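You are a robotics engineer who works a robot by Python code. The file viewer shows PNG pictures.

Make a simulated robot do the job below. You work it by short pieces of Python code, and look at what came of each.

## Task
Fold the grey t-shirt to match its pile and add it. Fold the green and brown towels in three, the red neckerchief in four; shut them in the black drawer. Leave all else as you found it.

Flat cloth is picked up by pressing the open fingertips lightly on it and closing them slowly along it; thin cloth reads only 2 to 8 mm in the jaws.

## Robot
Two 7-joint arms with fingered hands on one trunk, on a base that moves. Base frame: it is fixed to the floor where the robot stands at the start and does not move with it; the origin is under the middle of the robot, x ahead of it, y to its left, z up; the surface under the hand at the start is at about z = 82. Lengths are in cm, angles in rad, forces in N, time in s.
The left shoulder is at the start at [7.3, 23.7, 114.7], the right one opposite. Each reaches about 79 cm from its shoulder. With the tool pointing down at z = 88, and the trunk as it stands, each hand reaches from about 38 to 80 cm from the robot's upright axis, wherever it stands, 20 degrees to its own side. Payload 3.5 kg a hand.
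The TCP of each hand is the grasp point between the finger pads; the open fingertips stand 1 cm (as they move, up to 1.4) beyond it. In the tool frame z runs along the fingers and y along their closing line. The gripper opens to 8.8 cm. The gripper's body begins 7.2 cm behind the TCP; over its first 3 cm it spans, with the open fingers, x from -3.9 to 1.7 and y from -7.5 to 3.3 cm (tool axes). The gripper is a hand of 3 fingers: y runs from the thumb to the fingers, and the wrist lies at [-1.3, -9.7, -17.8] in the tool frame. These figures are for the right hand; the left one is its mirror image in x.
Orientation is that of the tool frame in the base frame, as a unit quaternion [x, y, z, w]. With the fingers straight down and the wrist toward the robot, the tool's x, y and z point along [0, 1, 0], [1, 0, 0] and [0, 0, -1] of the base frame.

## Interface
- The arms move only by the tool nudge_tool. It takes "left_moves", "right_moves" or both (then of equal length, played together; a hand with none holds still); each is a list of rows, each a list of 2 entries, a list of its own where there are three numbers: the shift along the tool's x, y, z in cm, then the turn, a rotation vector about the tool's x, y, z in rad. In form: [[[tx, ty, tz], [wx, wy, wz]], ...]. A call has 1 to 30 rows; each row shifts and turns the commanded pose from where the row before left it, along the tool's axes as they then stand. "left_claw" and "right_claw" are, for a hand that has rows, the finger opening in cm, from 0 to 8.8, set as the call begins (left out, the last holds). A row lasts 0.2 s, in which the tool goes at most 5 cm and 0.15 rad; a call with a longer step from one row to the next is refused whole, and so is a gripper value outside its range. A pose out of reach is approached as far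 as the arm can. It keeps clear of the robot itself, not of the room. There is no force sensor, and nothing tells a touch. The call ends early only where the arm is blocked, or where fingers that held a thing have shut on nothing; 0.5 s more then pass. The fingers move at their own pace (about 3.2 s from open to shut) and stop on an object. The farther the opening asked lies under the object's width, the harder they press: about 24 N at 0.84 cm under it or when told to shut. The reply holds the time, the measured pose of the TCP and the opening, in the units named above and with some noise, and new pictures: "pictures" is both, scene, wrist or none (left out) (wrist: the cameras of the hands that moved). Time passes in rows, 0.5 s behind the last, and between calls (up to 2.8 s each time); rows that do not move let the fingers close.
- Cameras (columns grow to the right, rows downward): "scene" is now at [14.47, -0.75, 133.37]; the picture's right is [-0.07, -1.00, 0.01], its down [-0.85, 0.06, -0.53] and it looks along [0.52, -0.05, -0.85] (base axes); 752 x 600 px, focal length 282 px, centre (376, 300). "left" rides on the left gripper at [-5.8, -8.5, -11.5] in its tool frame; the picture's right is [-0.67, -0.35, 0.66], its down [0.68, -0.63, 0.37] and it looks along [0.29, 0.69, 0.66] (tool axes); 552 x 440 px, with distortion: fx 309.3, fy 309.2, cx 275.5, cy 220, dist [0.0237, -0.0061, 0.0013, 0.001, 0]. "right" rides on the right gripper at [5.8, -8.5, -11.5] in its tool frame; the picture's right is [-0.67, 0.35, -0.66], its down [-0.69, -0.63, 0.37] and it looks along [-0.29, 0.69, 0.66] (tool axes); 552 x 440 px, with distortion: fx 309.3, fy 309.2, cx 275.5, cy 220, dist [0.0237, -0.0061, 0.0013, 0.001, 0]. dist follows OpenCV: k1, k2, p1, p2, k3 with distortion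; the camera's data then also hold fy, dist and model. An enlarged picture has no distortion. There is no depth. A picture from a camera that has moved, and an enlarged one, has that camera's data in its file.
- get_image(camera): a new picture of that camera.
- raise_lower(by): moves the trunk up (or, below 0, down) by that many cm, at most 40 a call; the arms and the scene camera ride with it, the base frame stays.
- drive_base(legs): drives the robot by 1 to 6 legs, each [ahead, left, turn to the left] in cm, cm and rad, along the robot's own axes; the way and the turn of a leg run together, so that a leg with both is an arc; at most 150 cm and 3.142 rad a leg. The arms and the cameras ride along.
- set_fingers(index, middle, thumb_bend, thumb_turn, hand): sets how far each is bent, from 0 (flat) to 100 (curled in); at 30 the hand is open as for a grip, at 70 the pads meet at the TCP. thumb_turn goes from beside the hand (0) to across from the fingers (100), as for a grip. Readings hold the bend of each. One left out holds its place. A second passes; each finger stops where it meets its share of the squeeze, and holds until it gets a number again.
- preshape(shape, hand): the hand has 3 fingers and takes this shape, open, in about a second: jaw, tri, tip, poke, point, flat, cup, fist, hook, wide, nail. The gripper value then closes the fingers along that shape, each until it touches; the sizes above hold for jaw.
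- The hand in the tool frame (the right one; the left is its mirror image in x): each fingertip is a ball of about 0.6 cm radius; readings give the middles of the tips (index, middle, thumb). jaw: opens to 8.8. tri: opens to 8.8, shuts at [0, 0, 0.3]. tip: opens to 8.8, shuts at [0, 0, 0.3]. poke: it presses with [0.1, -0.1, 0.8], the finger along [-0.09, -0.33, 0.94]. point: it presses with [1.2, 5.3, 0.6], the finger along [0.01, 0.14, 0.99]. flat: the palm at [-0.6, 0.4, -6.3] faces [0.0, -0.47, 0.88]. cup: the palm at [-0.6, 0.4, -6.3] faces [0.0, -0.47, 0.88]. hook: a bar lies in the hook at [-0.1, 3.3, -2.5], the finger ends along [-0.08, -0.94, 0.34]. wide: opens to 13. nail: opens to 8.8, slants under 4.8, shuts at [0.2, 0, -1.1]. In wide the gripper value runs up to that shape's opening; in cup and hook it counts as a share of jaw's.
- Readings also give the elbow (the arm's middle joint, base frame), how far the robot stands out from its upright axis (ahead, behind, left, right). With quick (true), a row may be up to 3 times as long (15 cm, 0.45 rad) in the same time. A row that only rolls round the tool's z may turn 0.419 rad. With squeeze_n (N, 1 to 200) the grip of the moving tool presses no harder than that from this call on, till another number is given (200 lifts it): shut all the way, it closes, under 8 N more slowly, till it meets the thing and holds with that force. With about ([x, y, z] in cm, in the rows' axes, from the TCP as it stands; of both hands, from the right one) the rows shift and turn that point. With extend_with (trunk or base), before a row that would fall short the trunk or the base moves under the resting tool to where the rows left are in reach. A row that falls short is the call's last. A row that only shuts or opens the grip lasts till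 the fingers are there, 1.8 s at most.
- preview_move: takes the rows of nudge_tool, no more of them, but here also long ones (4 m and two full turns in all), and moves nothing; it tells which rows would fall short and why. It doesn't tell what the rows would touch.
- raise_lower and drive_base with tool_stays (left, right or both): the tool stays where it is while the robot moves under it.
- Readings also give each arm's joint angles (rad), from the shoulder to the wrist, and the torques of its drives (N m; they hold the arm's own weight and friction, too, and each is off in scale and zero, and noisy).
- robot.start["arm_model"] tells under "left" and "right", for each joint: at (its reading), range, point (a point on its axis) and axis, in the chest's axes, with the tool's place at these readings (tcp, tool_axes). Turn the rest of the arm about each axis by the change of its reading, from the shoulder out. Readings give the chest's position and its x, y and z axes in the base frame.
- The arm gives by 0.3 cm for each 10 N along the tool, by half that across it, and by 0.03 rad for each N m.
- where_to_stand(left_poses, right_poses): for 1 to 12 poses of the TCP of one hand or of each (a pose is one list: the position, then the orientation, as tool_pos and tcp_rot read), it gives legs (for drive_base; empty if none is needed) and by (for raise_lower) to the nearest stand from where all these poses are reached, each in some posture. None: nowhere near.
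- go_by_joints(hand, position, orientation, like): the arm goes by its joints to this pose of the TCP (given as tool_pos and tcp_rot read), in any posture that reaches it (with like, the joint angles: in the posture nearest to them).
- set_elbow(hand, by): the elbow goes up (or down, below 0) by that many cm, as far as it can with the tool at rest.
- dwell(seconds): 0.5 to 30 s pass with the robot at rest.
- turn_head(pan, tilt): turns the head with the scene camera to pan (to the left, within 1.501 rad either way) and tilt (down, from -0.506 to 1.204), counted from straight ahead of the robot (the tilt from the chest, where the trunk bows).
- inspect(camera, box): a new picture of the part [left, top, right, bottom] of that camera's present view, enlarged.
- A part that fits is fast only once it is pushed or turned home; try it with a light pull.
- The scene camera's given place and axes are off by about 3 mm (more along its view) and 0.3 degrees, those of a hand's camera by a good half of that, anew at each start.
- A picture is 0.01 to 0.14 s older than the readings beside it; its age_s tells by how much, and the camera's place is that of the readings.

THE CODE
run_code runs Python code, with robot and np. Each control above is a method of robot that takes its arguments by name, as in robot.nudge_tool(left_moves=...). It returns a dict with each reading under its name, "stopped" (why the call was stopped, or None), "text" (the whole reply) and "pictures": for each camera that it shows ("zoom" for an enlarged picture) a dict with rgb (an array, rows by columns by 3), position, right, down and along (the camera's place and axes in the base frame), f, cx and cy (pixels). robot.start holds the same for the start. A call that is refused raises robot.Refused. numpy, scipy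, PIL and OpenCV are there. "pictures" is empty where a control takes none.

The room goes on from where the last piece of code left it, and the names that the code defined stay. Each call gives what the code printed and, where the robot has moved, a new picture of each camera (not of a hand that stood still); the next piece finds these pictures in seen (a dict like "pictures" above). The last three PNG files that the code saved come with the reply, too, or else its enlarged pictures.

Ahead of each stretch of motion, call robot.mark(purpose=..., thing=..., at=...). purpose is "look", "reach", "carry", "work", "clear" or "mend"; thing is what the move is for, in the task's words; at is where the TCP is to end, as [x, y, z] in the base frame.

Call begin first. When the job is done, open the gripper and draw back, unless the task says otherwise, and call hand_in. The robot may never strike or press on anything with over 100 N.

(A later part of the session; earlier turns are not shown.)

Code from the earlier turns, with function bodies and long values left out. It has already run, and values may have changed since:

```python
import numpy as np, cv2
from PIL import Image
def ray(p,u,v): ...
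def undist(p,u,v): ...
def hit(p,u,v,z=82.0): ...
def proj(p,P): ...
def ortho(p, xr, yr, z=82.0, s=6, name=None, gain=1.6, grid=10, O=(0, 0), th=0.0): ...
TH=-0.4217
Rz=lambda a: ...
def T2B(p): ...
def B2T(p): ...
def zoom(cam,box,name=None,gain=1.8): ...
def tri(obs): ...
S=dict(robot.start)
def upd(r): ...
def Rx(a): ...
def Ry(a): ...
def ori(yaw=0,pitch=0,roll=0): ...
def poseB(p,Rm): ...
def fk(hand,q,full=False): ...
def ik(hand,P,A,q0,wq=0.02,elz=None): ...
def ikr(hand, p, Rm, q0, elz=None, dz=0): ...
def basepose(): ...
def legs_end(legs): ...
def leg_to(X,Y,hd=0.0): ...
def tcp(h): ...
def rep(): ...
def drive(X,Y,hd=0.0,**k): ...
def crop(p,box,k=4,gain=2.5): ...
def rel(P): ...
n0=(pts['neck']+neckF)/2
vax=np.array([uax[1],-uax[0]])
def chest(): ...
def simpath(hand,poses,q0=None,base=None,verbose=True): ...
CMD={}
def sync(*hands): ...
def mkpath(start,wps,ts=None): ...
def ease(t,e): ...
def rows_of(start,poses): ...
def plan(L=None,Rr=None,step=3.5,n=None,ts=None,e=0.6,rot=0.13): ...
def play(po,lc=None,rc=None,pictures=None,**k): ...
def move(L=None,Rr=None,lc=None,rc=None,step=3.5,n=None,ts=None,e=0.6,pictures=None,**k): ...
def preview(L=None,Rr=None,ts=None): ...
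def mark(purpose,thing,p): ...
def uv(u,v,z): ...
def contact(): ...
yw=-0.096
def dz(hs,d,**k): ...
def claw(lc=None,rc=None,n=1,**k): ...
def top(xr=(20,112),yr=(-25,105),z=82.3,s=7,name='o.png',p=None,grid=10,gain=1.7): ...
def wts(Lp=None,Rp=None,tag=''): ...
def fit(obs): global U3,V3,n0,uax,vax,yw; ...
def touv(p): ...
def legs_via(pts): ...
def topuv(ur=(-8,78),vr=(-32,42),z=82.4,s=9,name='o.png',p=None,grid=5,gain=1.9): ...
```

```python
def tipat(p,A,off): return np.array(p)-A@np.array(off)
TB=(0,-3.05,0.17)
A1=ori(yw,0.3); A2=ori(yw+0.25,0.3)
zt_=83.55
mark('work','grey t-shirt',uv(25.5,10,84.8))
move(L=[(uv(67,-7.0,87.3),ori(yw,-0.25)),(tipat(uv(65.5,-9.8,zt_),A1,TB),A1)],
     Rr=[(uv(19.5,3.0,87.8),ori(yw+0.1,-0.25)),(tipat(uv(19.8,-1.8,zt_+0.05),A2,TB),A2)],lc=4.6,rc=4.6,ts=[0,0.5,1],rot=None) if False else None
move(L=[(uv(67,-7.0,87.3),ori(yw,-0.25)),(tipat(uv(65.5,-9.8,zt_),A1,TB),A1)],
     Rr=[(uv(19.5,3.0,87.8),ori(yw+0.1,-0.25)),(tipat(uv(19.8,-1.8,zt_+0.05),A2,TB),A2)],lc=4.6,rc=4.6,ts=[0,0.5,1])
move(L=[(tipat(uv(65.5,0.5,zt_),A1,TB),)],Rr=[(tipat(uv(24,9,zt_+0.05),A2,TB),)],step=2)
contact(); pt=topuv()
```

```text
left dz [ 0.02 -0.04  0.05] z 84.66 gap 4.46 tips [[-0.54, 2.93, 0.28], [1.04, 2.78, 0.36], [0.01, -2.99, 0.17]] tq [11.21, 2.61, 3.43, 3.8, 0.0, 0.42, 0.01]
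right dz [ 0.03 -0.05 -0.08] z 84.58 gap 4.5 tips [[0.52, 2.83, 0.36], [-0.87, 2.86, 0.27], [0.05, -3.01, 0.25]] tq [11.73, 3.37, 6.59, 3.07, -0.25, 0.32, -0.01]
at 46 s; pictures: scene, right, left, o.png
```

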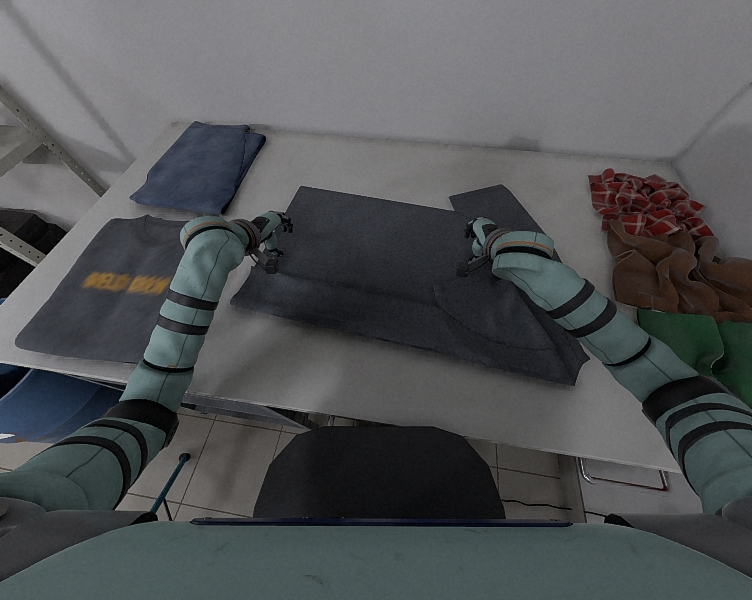

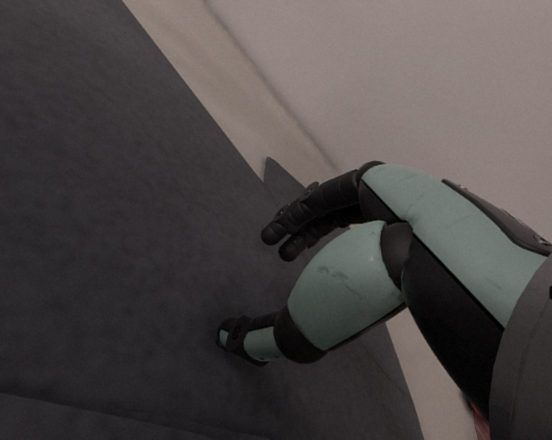

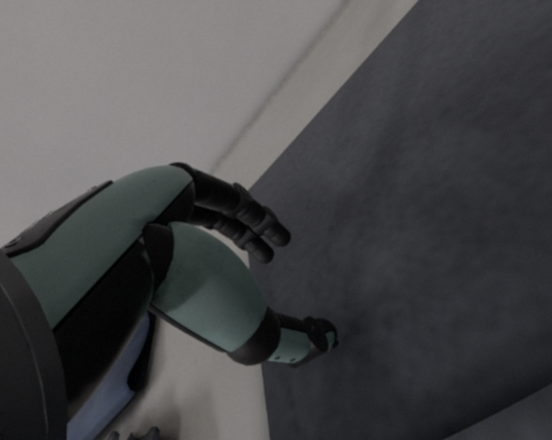

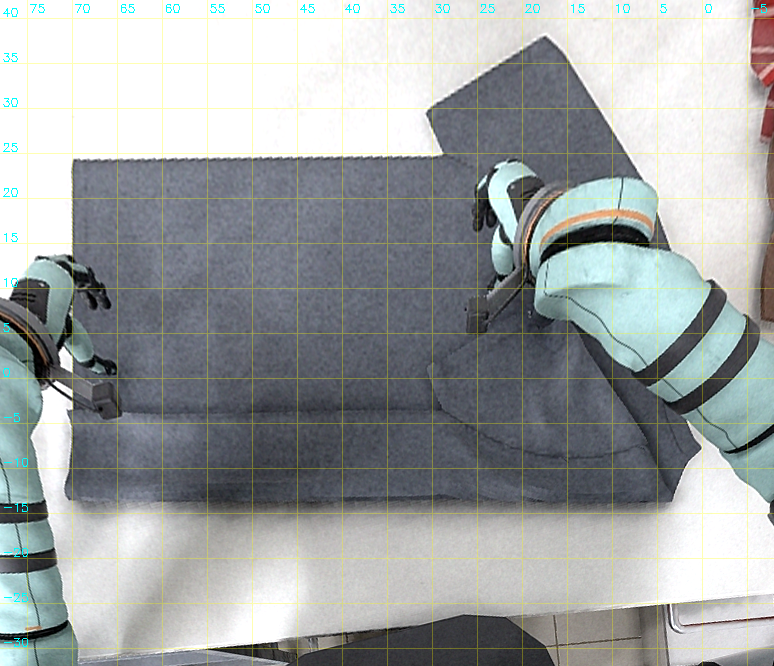

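```python
gL=uv(68.2,21.0,83.0); gR=uv(17.9,34.2,83.0)
preview(L=[(gL+[-4,0,4],ori(yw)),(gL,)],Rr=[(gR+[-4,0,4],ori(yw)),(gR,)])
wts([(gL,ori(yw))],[(gR,ori(yw))])
```

```text
left hand would fall short: row 7 (row 7: the arm is stretched; short by 1.6 cm and 0.0 rad; the last pose is in reach with the trunk moved by -10.0 cm; with extend_with the robot looks for a place from which the rows are in reach)
right hand would fall short: row 7 (row 7: the arm is stretched; short by 2.2 cm and 0.0 rad; the last pose is in reach with the trunk moved by -10.0 cm; with extend_with the robot looks for a place from which the rows are in reach)
left fingertips at the last pose, as now bent (base frame): [[101.4, 18.3, 82.8], [102.0, 19.7, 82.8], [96.5, 21.7, 82.8]]
right fingertips at the last pose, as now bent (base frame): [[88.5, -31.1, 82.7], [87.8, -32.4, 82.7], [83.1, -28.7, 82.8]]
 legs: [] by: -20.0
at 46 s; pictures: scene
```

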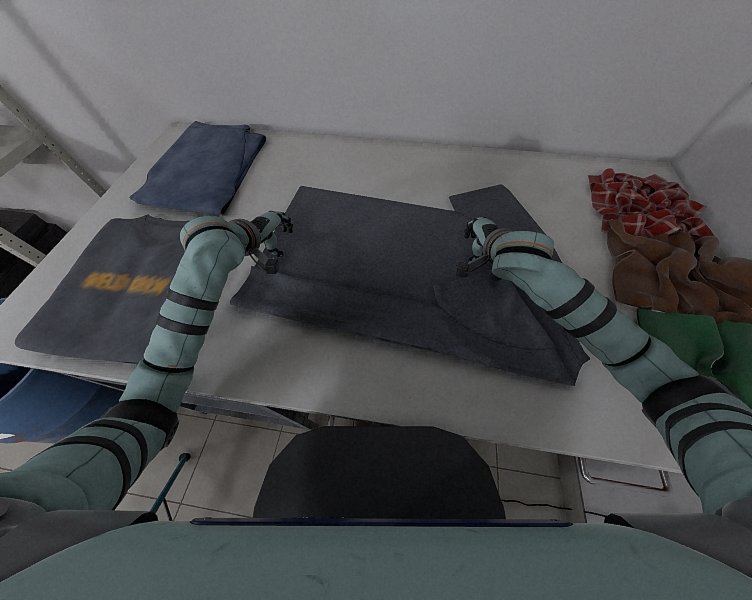

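```python
mark('reach','grey t-shirt',gR)
move(L=[(CMD['left'][0]+[4,0,4],ori(yw,0.2)),(gL+[-5,0,10],ori(yw))],Rr=[(CMD['right'][0]+[5,-1,4],ori(yw+0.15,0.2)),(gR+[-5,0,10],ori(yw))],lc=4.0,rc=4.0,step=4)
r=upd(robot.raise_lower(by=-5)); rep(); sync(); print(S['chest position'],S['chest axes'],S['stands out'], chest()[1])
preview(L=[(gL,)],Rr=[(gR,)])
pt=topuv(ur=(-8,45),vr=(-20,20),s=14)
```

```text
t 48.7 base [10.553 28.32   0.15 ] stopped None trunk [-17.0, 28.5]
left [77.16 59.01 88.26] y [ 1.   -0.09 -0.  ] z [-0.  0. -1.] gap 4.03 elbow [41. 63. 94.] q [1.14, 0.419, -0.08, 1.218, 1.002, -1.728, 0.56]
right [85.44  7.59 88.14] y [ 1.   -0.09 -0.  ] z [-0. -0. -1.] gap 4.03 elbow [50. -1. 96.] q [1.11, 0.583, -0.113, 1.183, 0.89, -1.728, 0.935]
[25.07, 20.5, 108.85] [[0.94, -0.2633, -0.2171], [0.2698, 0.9629, 0.0002], [0.209, -0.0588, 0.9761]] [76.0, 25.0, 36.0, 41.0] [ 14.48282998  28.96554049 108.85      ]
every row is in reach
left fingertips at the last pose, as now bent (base frame): [[101.1, 18.4, 82.5], [101.8, 19.6, 82.5], [96.7, 21.5, 82.6]]
right fingertips at the last pose, as now bent (base frame): [[88.3, -31.0, 82.5], [87.6, -32.2, 82.5], [83.5, -28.9, 82.6]]
at 49 s; pictures: scene, right, left, o.png
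```

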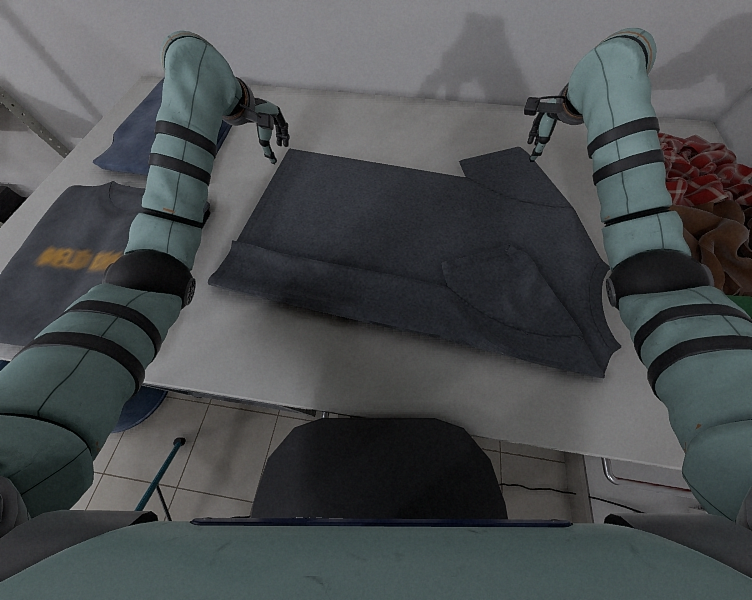

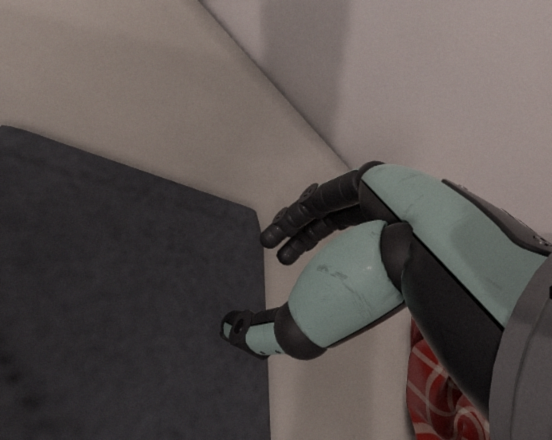

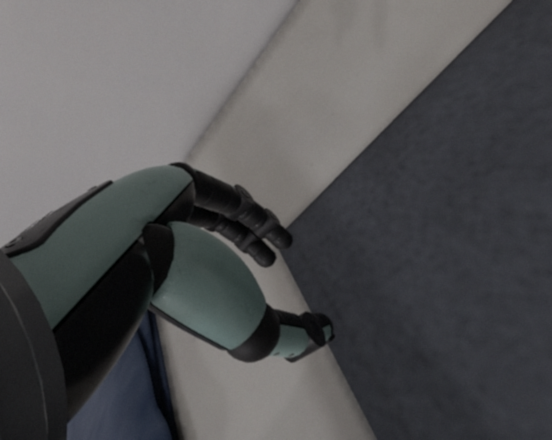

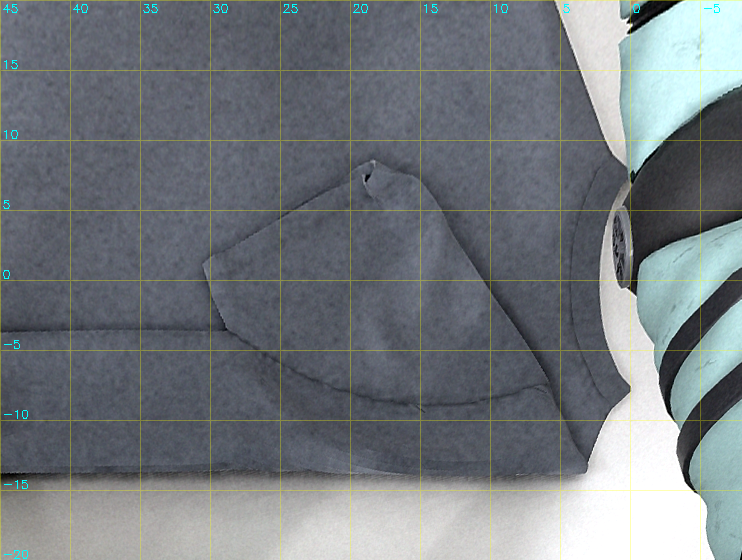

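```python
pl=seen['left'];pr=seen['right']
print('tipF',touv(B2T(hit(pr,256,208,82.3))),'cuffF',touv(B2T(hit(pr,3,125,82.3))))
print('hem edge',touv(B2T(hit(pl,511,1,82.3))),touv(B2T(hit(pl,310,205,82.3))),touv(B2T(hit(pl,375,438,82.3))),touv(B2T(hit(pl,300,275,82.3))))
ortho(pl,(10,32),(55,78),th=TH+yw,O=T2B(np.r_[n0,0])[:2],z=82.3,s=20,grid=2,name='a.png',gain=2)
ortho(pr,(24,44),(8,32),th=TH+yw,O=T2B(np.r_[n0,0])[:2],z=82.3,s=20,grid=2,name='b.png',gain=2)
```

```text
tipF (np.float64(17.8), np.float64(38.4)) cuffF (np.float64(31.1), np.float64(29.7))
hem edge (np.float64(48.6), np.float64(24.5)) (np.float64(66.4), np.float64(24.2)) (np.float64(70.5), np.float64(9.7)) (np.float64(70.0), np.float64(19.9))
at 49 s; pictures: a.png, b.png
```

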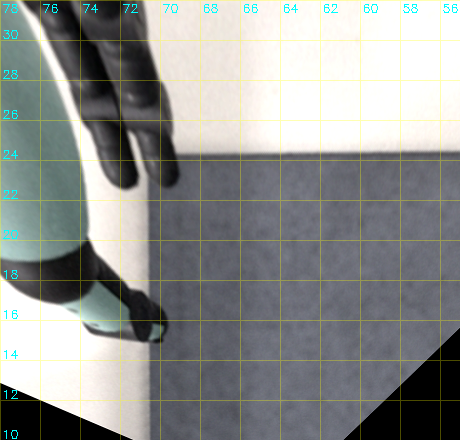

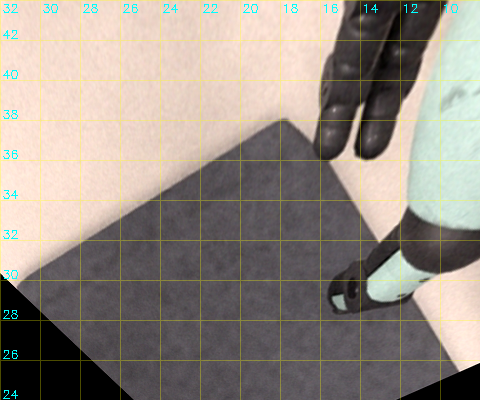

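```python
gL=uv(68.2,20.9,82.7); gR=uv(18.3,34.2,82.7)
move(L=[(gL+[-0.3,0,1.8],),(gL,)],Rr=[(gR+[-0.3,0,1.8],),(gR,)],step=2.5,e=0.9); contact()
d=[tcp(h)[0][2]-CMD[h][0][2] for h in('left','right')]
if min(d)>0.2 and max(d)<0.7:
    mark('work','grey t-shirt',gR); claw(0,0); contact()
```

```text
left dz [-0.01 -0.08  0.35] z 83.05 gap 4.06 tips [[-0.48, 2.6, 0.28], [0.91, 2.49, 0.28], [-0.02, -2.62, 0.13]] tq [13.4, 1.82, 1.59, 0.87, 0.06, -0.49, -0.1]
right dz [ 0.12 -0.02  0.37] z 83.07 gap 4.06 tips [[0.55, 2.53, 0.29], [-0.89, 2.58, 0.3], [-0.02, -2.6, 0.27]] tq [13.24, 2.21, 1.02, 0.68, 0.23, -0.51, -0.1]
left dz [-0.01 -0.08  0.43] z 83.13 gap 0.0 tips [[-0.51, 0.09, 0.25], [0.99, -0.07, 0.38], [-0.01, -1.13, 0.32]] tq [12.25, 2.66, 1.45, 0.85, -0.3, -0.36, -0.12]
right dz [0.07 0.03 0.44] z 83.14 gap 0.0 tips [[0.5, 0.11, 0.31], [-1.01, -0.13, 0.42], [-0.16, -0.84, 0.4]] tq [12.22, 2.75, 1.34, 0.79, -0.01, -0.62, -0.06]
at 53 s; pictures: scene, right, left
```

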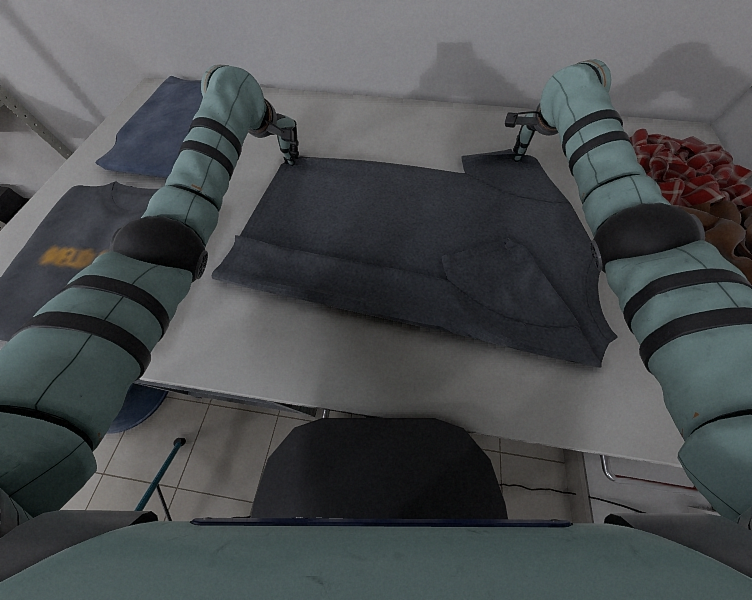

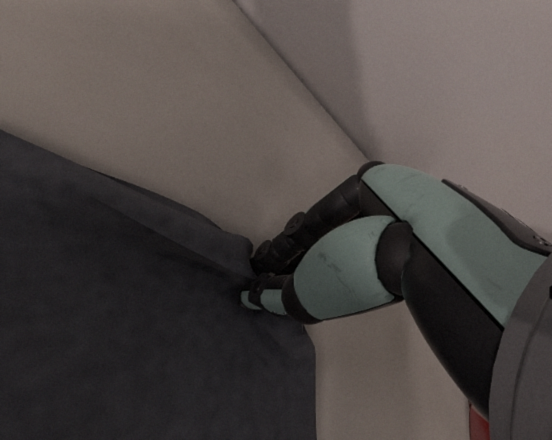

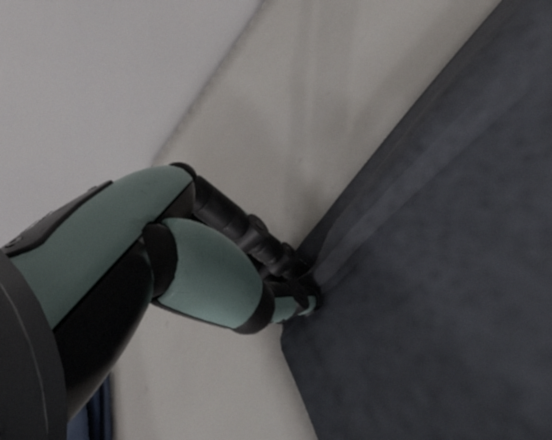

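```python
pt=topuv(); zoom('right',[150,160,350,380],'a.png',2.5); zoom('left',[200,170,400,390],'b.png',2.5)
```

```text
at 54 s; pictures: o.png, a.png, b.png
```

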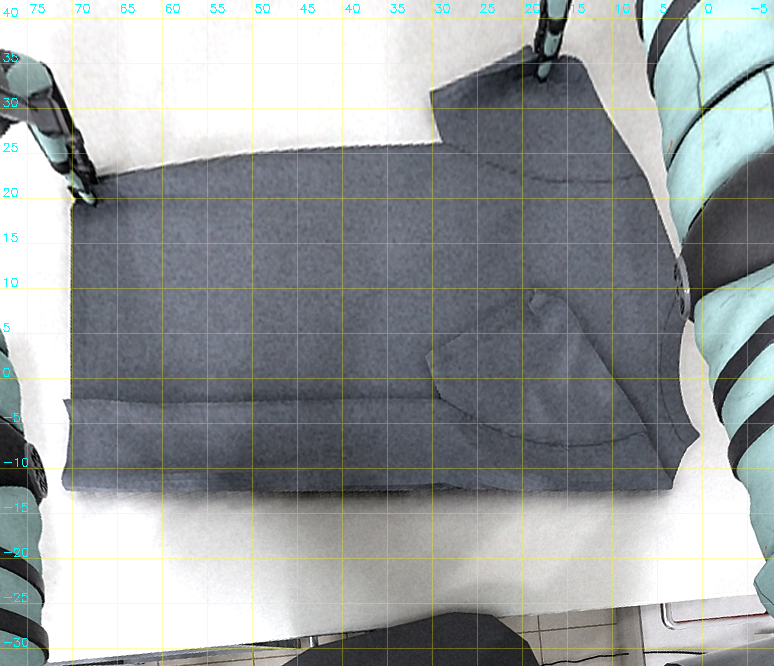

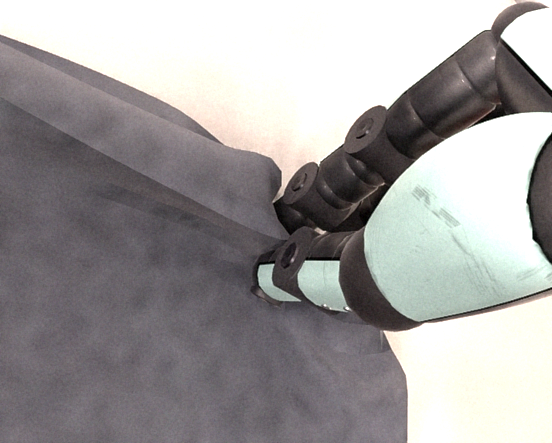

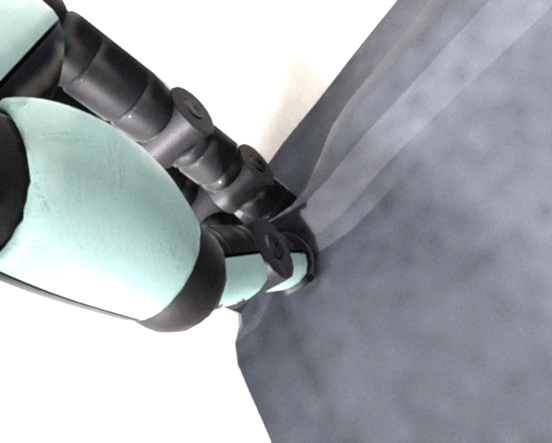

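```python
n0=n0+1.3*vax
def trunk(): return -22.0-S['trunk travel left (down, up)'][0]
def chest_at(base,t):
    pit=max(0.0,0.149-0.014*t); x=1.87-(0.149-pit)*30.1; z=114.28+t+(0.149-pit)*6
    return Rz(base[2])@Ry(pit), Rz(base[2])@np.array([x,0,z])+[base[0],base[1],0]
def sim(hand,poses,base=None,t=None,q0=None,verbose=True):
    C,c=chest_at(basepose() if base is None else base, trunk() if t is None else t)
    q=np.array(S[hand+'_joint angles'] if q0 is None else q0); worst=0
    for p,A in poses:
        q,e,ea,pp=ik(hand,C.T@(np.array(p)-c),C.T@A,q); worst=max(worst,e+20*ea)
        if verbose: print(hand[0],np.round(p,1),'q',q.round(2),'err',round(e,1),round(ea,2),'elbow',(C@pp[3]+c).round(0),'wrist',(C@pp[5]+c).round(0))
    return q if verbose else (q,worst)
print(trunk(),touv(CMD['left'][0]),touv(CMD['right'][0]))
La=[(uv(68.2,18.8,85.5),ori(yw,0.05)),(uv(68.2,15.5,88),ori(yw,0.18)),(uv(68.2,12.5,87.8),ori(yw,0.3))]
Ra=[(uv(18.3,31,88),ori(yw,0.05)),(uv(18.3,23.5,96.5),ori(yw,0.18)),(uv(18.3,13.5,99.5),ori(yw,0.3))]
Lb=[(uv(68.2,10,86.8),ori(yw,0.42)),(uv(68.2,7.6,84.7),ori(yw,0.55))]
Rb=[(uv(18.3,1.5,95),ori(yw,0.42)),(uv(18.3,-5.0,85.2),ori(yw,0.55))]
qL=sim('left',La); qR=sim('right',Ra)
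for t in (5,9):
    print(t); sim('left',La[-1:]+Lb+[(uv(68.2,0,85),ori(yw,0))],t=t,q0=qL); sim('right',Ra[-1:]+Rb+[(uv(18.3,-12,85),ori(yw,0))],t=t,q0=qR)
```

```text
-5.0 (np.float64(68.2), np.float64(19.6)) (np.float64(18.3), np.float64(32.9))
l [81.3 59.  85.5] q [ 1.23  0.39 -0.13  0.91  0.89 -1.4   0.36] err 0.0 0.0 elbow [43. 62. 97.] wrist [ 71.  61. 103.]
l [78.  59.3 88. ] q [ 1.04  0.43 -0.08  1.31  0.9  -1.48  0.47] err 0.0 0.0 elbow [39. 64. 92.] wrist [ 65.  62. 104.]
l [75.  59.6 87.8] q [ 0.88  0.44 -0.06  1.55  0.86 -1.42  0.48] err 0.0 0.0 elbow [35. 65. 89.] wrist [ 61.  62. 102.]
r [88.7  8.2 88. ] q [ 1.2   0.56 -0.16  0.97  0.79 -1.51  0.84] err 0.0 0.0 elbow [51.  1. 98.] wrist [ 78.   8. 105.]
r [81.2  8.9 96.5] q [ 1.04  0.57 -0.02  1.59  0.91 -1.98  1.11] err 0.0 0.0 elbow [49. -1. 94.] wrist [ 68.   9. 112.]
r [71.2  9.9 99.5] q [ 0.89  0.43  0.09  2.11  1.   -2.42  1.31] err 0.0 0.0 elbow [45.  1. 89.] wrist [ 57.  10. 114.]
5
l [75.  59.6 87.8] q [ 0.77  0.35 -0.18  1.1   0.74 -0.92  0.2 ] err 0.0 0.0 elbow [ 32.  63. 100.] wrist [ 61.  62. 102.]
l [72.5 59.9 86.8] q [ 0.61  0.36 -0.16  1.27  0.67 -0.79  0.17] err 0.0 0.0 elbow [28. 64. 97.] wrist [57. 63. 99.]
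l [70.1 60.1 84.7] q [ 0.47  0.37 -0.17  1.35  0.62 -0.55  0.08] err 0.0 0.0 elbow [24. 64. 95.] wrist [53. 63. 95.]
l [62.5 60.8 85. ] q [ 0.53  0.46 -0.19  1.54  0.93 -1.46  0.5 ] err 0.0 0.0 elbow [25. 66. 96.] wrist [ 53.  63. 103.]
r [71.2  9.9 99.5] q [ 0.58  0.51 -0.16  1.9   0.66 -1.78  1.17] err 0.0 0.0 elbow [37. -4. 98.] wrist [ 57.  10. 114.]
r [59.3 11.  95. ] q [ 0.19  0.51 -0.31  2.32  0.34 -1.73  1.31] err 0.0 0.0 elbow [26. -7. 93.] wrist [ 43.  11. 107.]
r [52.8 11.6 85.2] q [-0.07  0.62 -0.63  2.24 -0.3  -1.38  1.63] err 0.0 0.0 elbow [ 18. -11.  94.] wrist [35. 12. 95.]
r [45.9 12.3 85. ] q [-0.08  0.43 -0.42  2.42  0.53 -1.98  1.43] err 0.0 0.0 elbow [17. -7. 92.] wrist [ 36.  12. 103.]
9
l [75.  59.6 87.8] q [ 0.8   0.31 -0.22  0.8   0.76 -0.68  0.01] err 0.0 0.0 elbow [ 32.  61. 106.] wrist [ 61.  62. 102.]
l [72.5 59.9 86.8] q [ 0.63  0.32 -0.21  1.01  0.71 -0.57 -0.01] err 0.0 0.0 elbow [ 28.  62. 102.] wrist [57. 63. 99.]
l [70.1 60.1 84.7] q [ 0.5   0.35 -0.26  1.08  0.71 -0.33 -0.1 ] err 0.0 0.0 elbow [ 25.  63. 100.] wrist [53. 63. 95.]
l [62.5 60.8 85. ] q [ 0.51  0.43 -0.26  1.34  0.86 -1.26  0.39] err 0.0 0.0 elbow [ 24.  65. 101.] wrist [ 53.  63. 103.]
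r [71.2  9.9 99.5] q [ 0.51  0.52 -0.25  1.77  0.54 -1.58  1.16] err 0.0 0.0 elbow [ 35.  -5. 102.] wrist [ 57.  10. 114.]
r [59.3 11.  95. ] q [ 0.12  0.51 -0.38  2.17  0.2  -1.53  1.31] err 0.0 0.0 elbow [24. -8. 98.] wrist [ 43.  11. 107.]
r [52.8 11.6 85.2] q [-0.1   0.56 -0.65  2.05 -0.43 -1.22  1.66] err 0.0 0.0 elbow [ 17. -10.  98.] wrist [35. 12. 95.]
r [45.9 12.3 85. ] q [-0.11  0.48 -0.49  2.26  0.42 -1.76  1.42] err 0.0 0.0 elbow [16. -8. 97.] wrist [ 36.  12. 103.]
at 54 s; pictures: none, as the robot has not moved
```

```python
mark('work','grey t-shirt',Rb[-1][0])
move(L=La[:2],Rr=Ra[:2],ts=[0,0.4,1],step=3)
r=upd(robot.raise_lower(by=10,tool_stays='both')); rep(); sync()
pa=robot.get_image(camera='scene')['pictures']['scene']; Image.fromarray(pa['rgb']).save('a.png')
print(chest()[1], chest_at(basepose(),trunk())[1])
```

```text
t 58.2 base [10.543 28.316  0.151] stopped None trunk [-27.0, 18.5]
left [78.08 59.26 87.66] y [ 0.98 -0.09  0.18] z [ 0.18 -0.02 -0.98] gap 0.0 elbow [ 36.  61. 103.] q [0.962, 0.34, -0.188, 0.866, 0.794, -0.988, 0.182]
right [81.33  8.9  96.26] y [ 0.98 -0.1   0.18] z [ 0.18 -0.02 -0.98] gap 0.0 elbow [ 43.  -2. 103.] q [0.853, 0.541, -0.22, 1.354, 0.688, -1.522, 1.011]
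[ 10.88329278  28.41387756 119.32      ] [ 10.30917523  28.28065718 119.7       ]
at 58 s; pictures: scene, right, left, a.png
```

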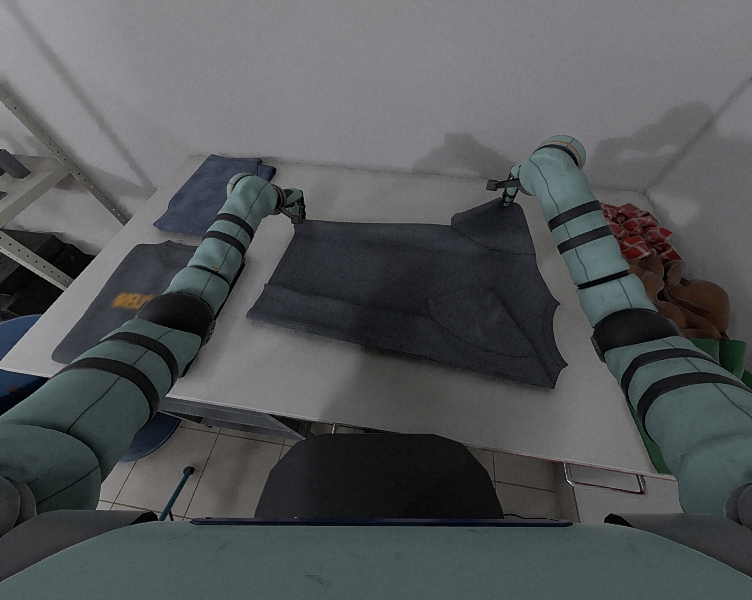

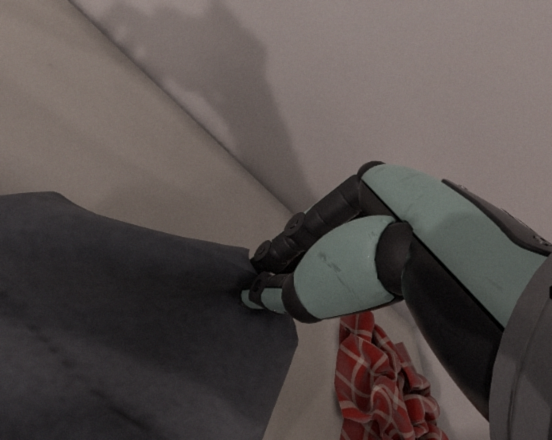

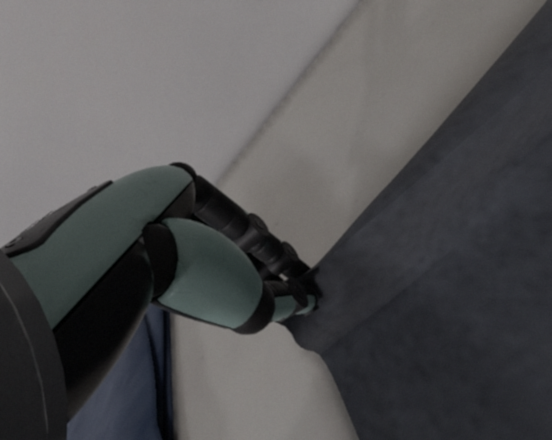

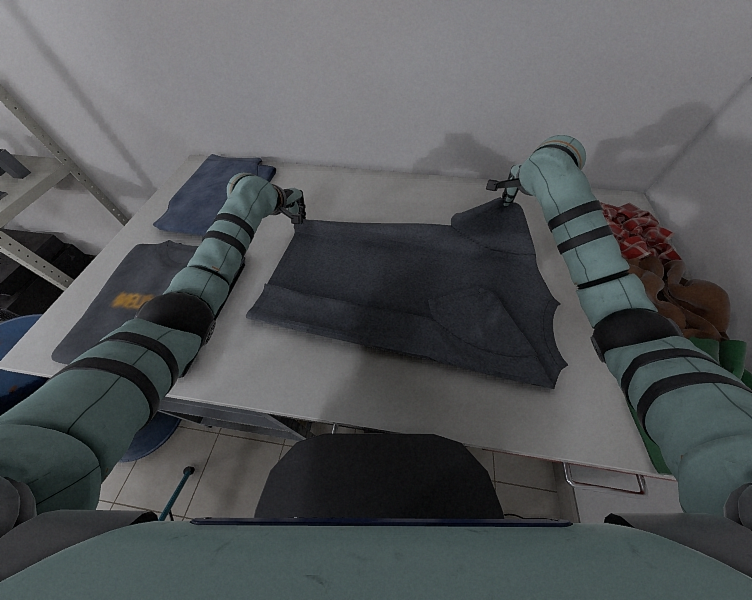

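```python
move(L=[La[2],Lb[0],(uv(68.2,8.3,84.7),ori(yw,0.55))],Rr=[Ra[2],Rb[0],(uv(18.3,-4.5,85.2),ori(yw,0.55))],ts=[0,0.3,0.66,1],step=3.3)
rep(); pt=topuv(vr=(-25,25),s=11)
```

```text
t 62.2 base [10.543 28.316  0.151] stopped None trunk [-27.0, 18.5]
left [70.73 60.04 84.82] y [ 0.85 -0.08  0.52] z [ 0.52 -0.05 -0.85] gap 0.0 elbow [25. 64. 94.] q [0.487, 0.375, -0.173, 1.372, 0.602, -0.578, 0.122]
right [53.27 11.53 85.21] y [ 0.85 -0.08  0.53] z [ 0.52 -0.05 -0.85] gap 0.0 elbow [ 18. -11.  94.] q [-0.079, 0.6, -0.604, 2.253, -0.312, -1.354, 1.585]
at 62 s; pictures: scene, right, left, o.png
```

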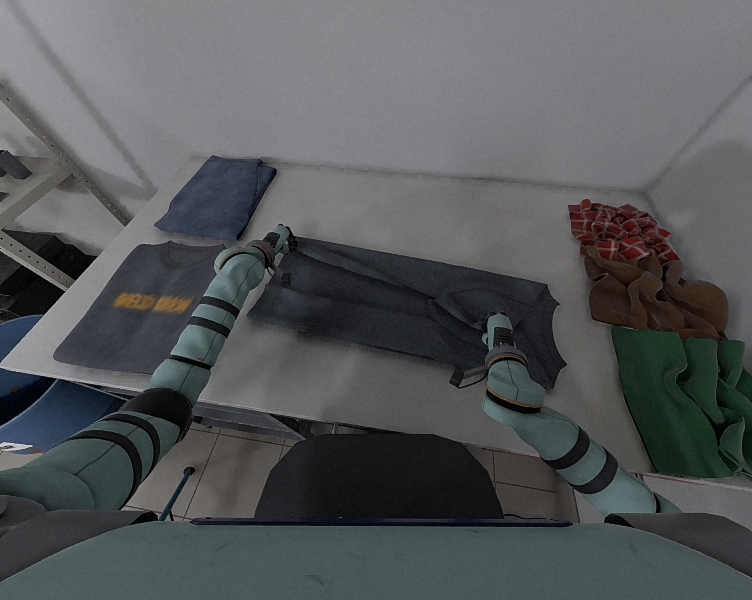

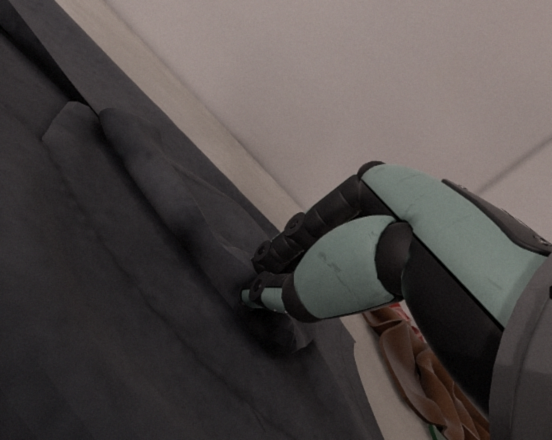

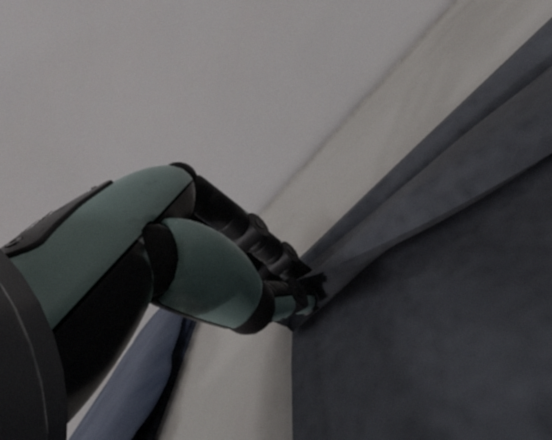

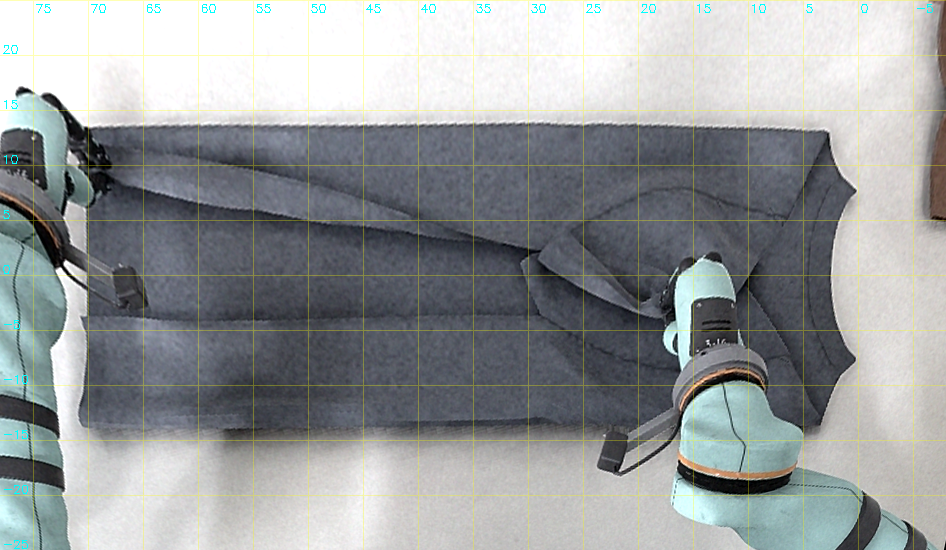

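```python
mark('clear','grey t-shirt',uv(18.3,-6,85.6))
move(L=[(uv(68.2,8.2,84.8),),(uv(68.2,7.0,85.0),)],Rr=[(uv(18.3,-4.6,85.3),),(uv(18.3,-5.8,85.5),)],lc=2.4,rc=2.4,n=5,ts=[0,0.55,1],e=0)
pt=topuv(vr=(-25,25),s=11)
zoom('right',[60,100,340,380],'a.png',3.0); zoom('left',[230,120,500,380],'b.png',3.0)
```

```text
at 65 s; pictures: scene, right, left, o.png, a.png, b.png
```

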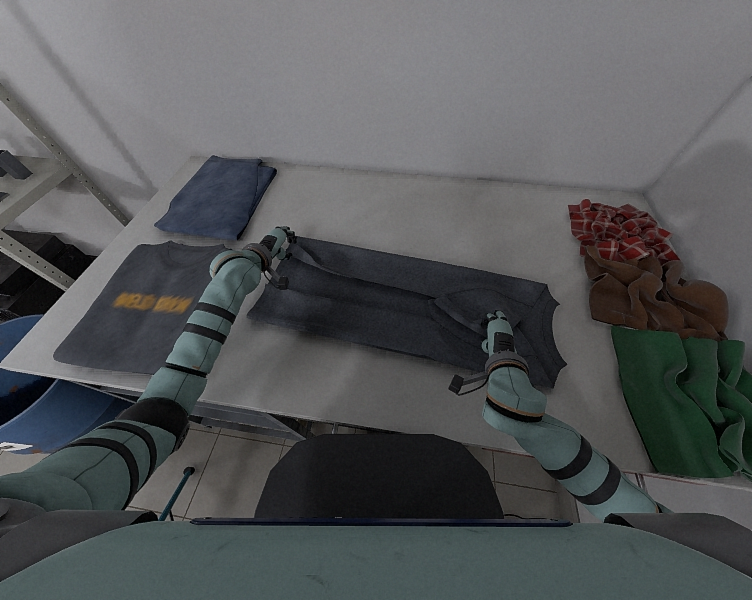

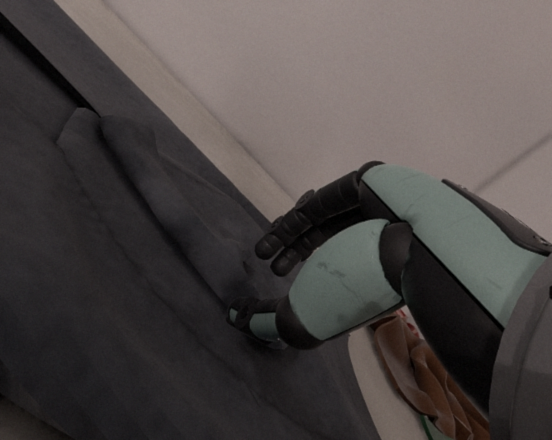

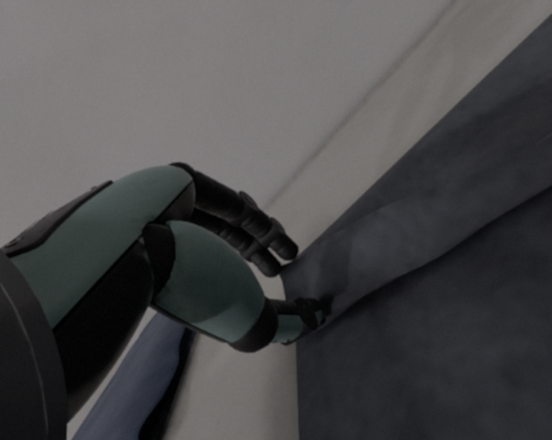

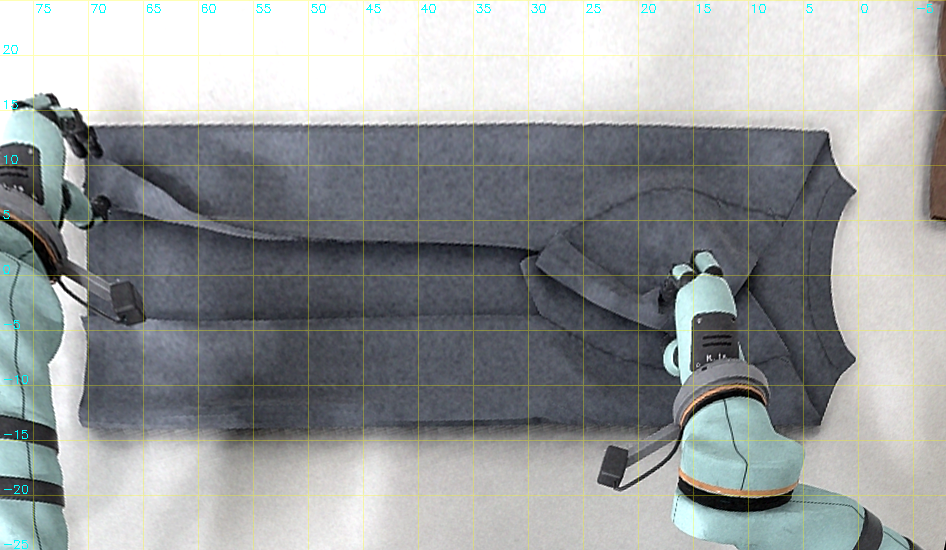

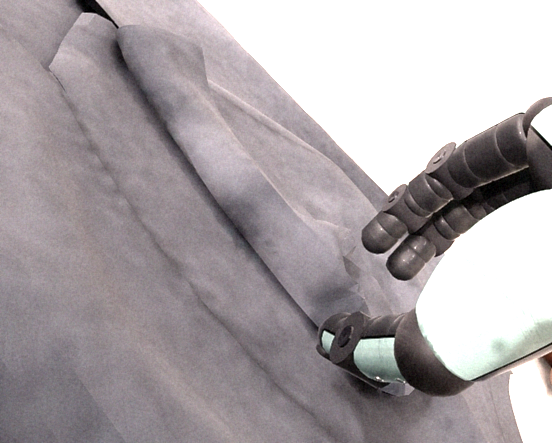

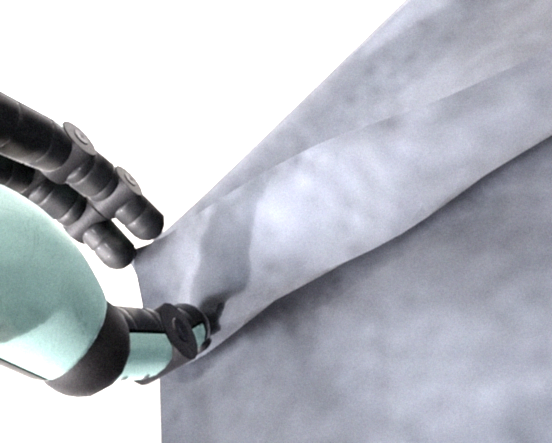

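```python
FL=(0.2,2.6,0.28); FR=(-0.2,2.6,0.28)
A1=ori(yw,-0.3); A2=ori(yw-0.25,-0.3)
mark('work','grey t-shirt',uv(25,-9.5,84.8))
move(L=[(uv(67.8,8.5,87.5),ori(yw,0.1)),(tipat(uv(67,12.4,84.0),A1,FL),A1)],
     Rr=[(uv(19.3,-2.8,88.3),ori(yw-0.1,0.1)),(tipat(uv(20.3,3.0,83.95),A2,FR),A2)],lc=4.0,rc=4.0,ts=[0,0.5,1])
move(L=[(tipat(uv(67,9,83.6),A1,FL),),(tipat(uv(67,0.5,83.5),A1,FL),)],Rr=[(tipat(uv(21.5,0,83.85),A2,FR),),(tipat(uv(24.3,-8.5,83.85),A2,FR),)],step=2,ts=[0,0.28,1])
contact(); pt=topuv(vr=(-25,25),s=11)
```

```text
left dz [-0.11  0.03  0.12] z 84.66 gap 3.91 tips [[-0.52, 2.57, 0.39], [0.88, 2.62, 0.3], [-0.05, -2.66, 0.24]] tq [14.73, 2.82, 3.2, 3.14, 0.13, 0.13, -0.01]
right dz [-0.04  0.01  0.03] z 84.92 gap 3.97 tips [[0.5, 2.58, 0.27], [-0.94, 2.61, 0.31], [-0.02, -2.75, 0.26]] tq [8.42, 0.11, 2.02, 3.36, -0.03, -0.02, -0.04]
at 71 s; pictures: scene, right, left, o.png
```

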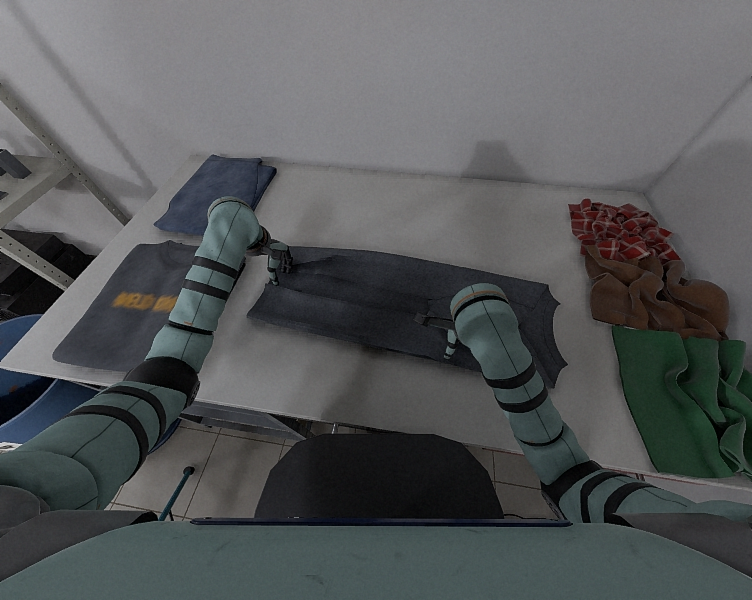

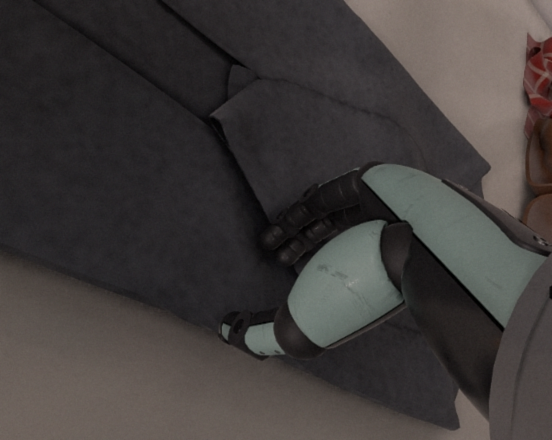

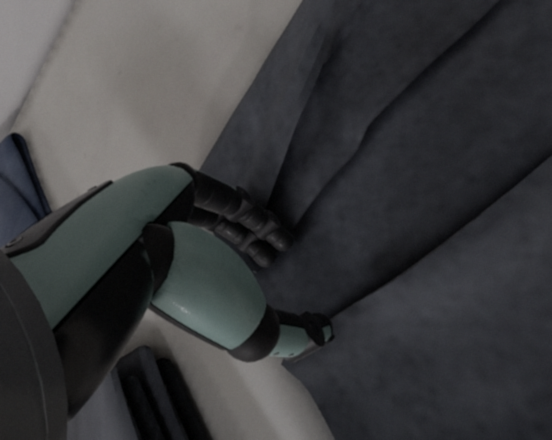

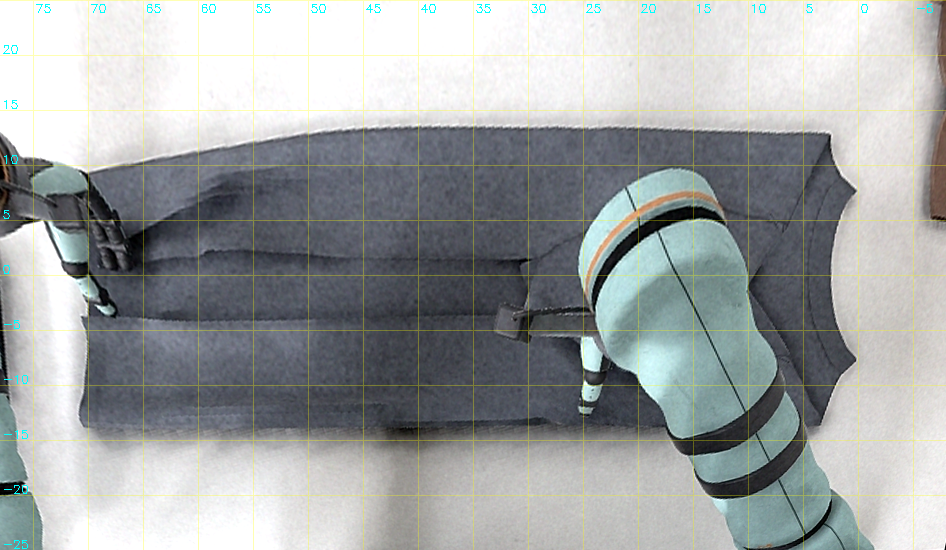

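```python
zoom('left',[170,60,430,320],'a.png',3.2); zoom('scene',[250,225,370,310],'b.png',3.0)
```

```text
at 71 s; pictures: a.png, b.png
```

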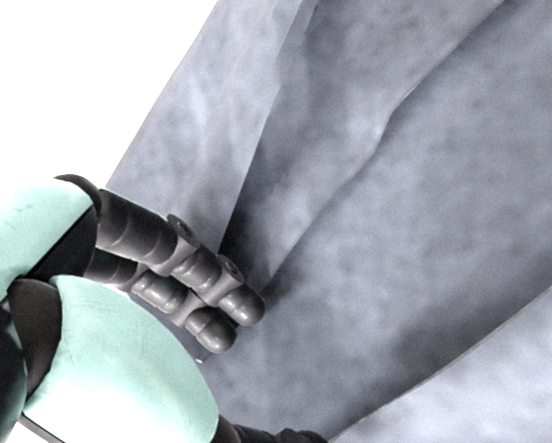

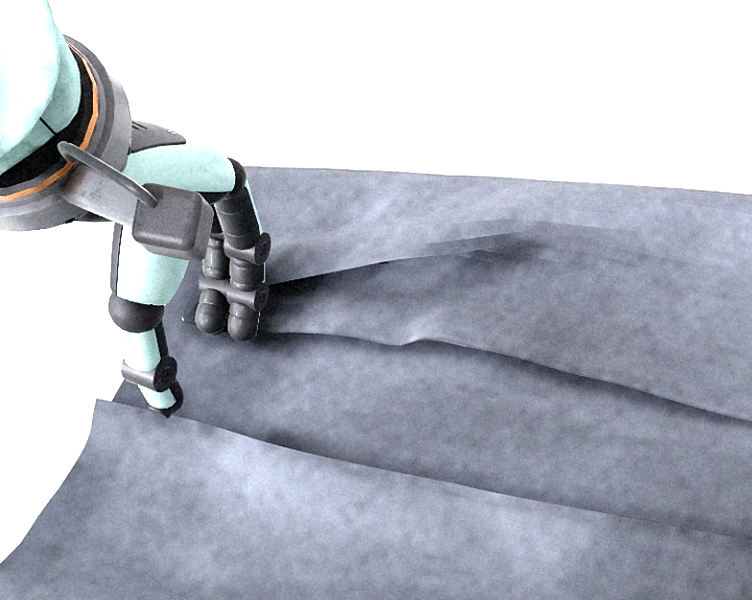

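```python
mark('mend','grey t-shirt',tipat(uv(67,11.8,83.5),A1,FL))
move(L=[(tipat(uv(67,1.2,85.0),A1,FL),),(tipat(uv(67,3.3,85.0),A1,FL),),(tipat(uv(67,4.2,83.7),A1,FL),)],
     Rr=[(CMD['right'][0]+[0,-1,2.5],),(CMD['right'][0]+[0,-3,5],),(CMD['right'][0]+[0,-6,6],)],ts=[0,0.35,0.65,1],step=2)
move(L=[(tipat(uv(67,8.5,83.5),A1,FL),)],step=1.5)
contact(); pt=topuv(vr=(-25,25),s=11); zoom('left',[170,60,430,320],'a.png',3.2); zoom('scene',[250,215,370,300],'b.png',3.0)
```

```text
left dz [-0.06  0.03  0.04] z 84.58 gap 3.91 tips [[-0.52, 2.57, 0.39], [0.88, 2.62, 0.3], [-0.05, -2.66, 0.24]] tq [17.86, 3.6, 2.99, 3.37, 0.13, 0.19, -0.05]
right dz [-0.04 -0.09  0.  ] z 90.89 gap 3.97 tips [[0.5, 2.58, 0.27], [-0.94, 2.61, 0.31], [-0.02, -2.75, 0.26]] tq [10.55, 3.84, 6.49, 1.58, -0.1, -0.11, -0.05]
at 76 s; pictures: scene, right, left, o.png, a.png, b.png
```

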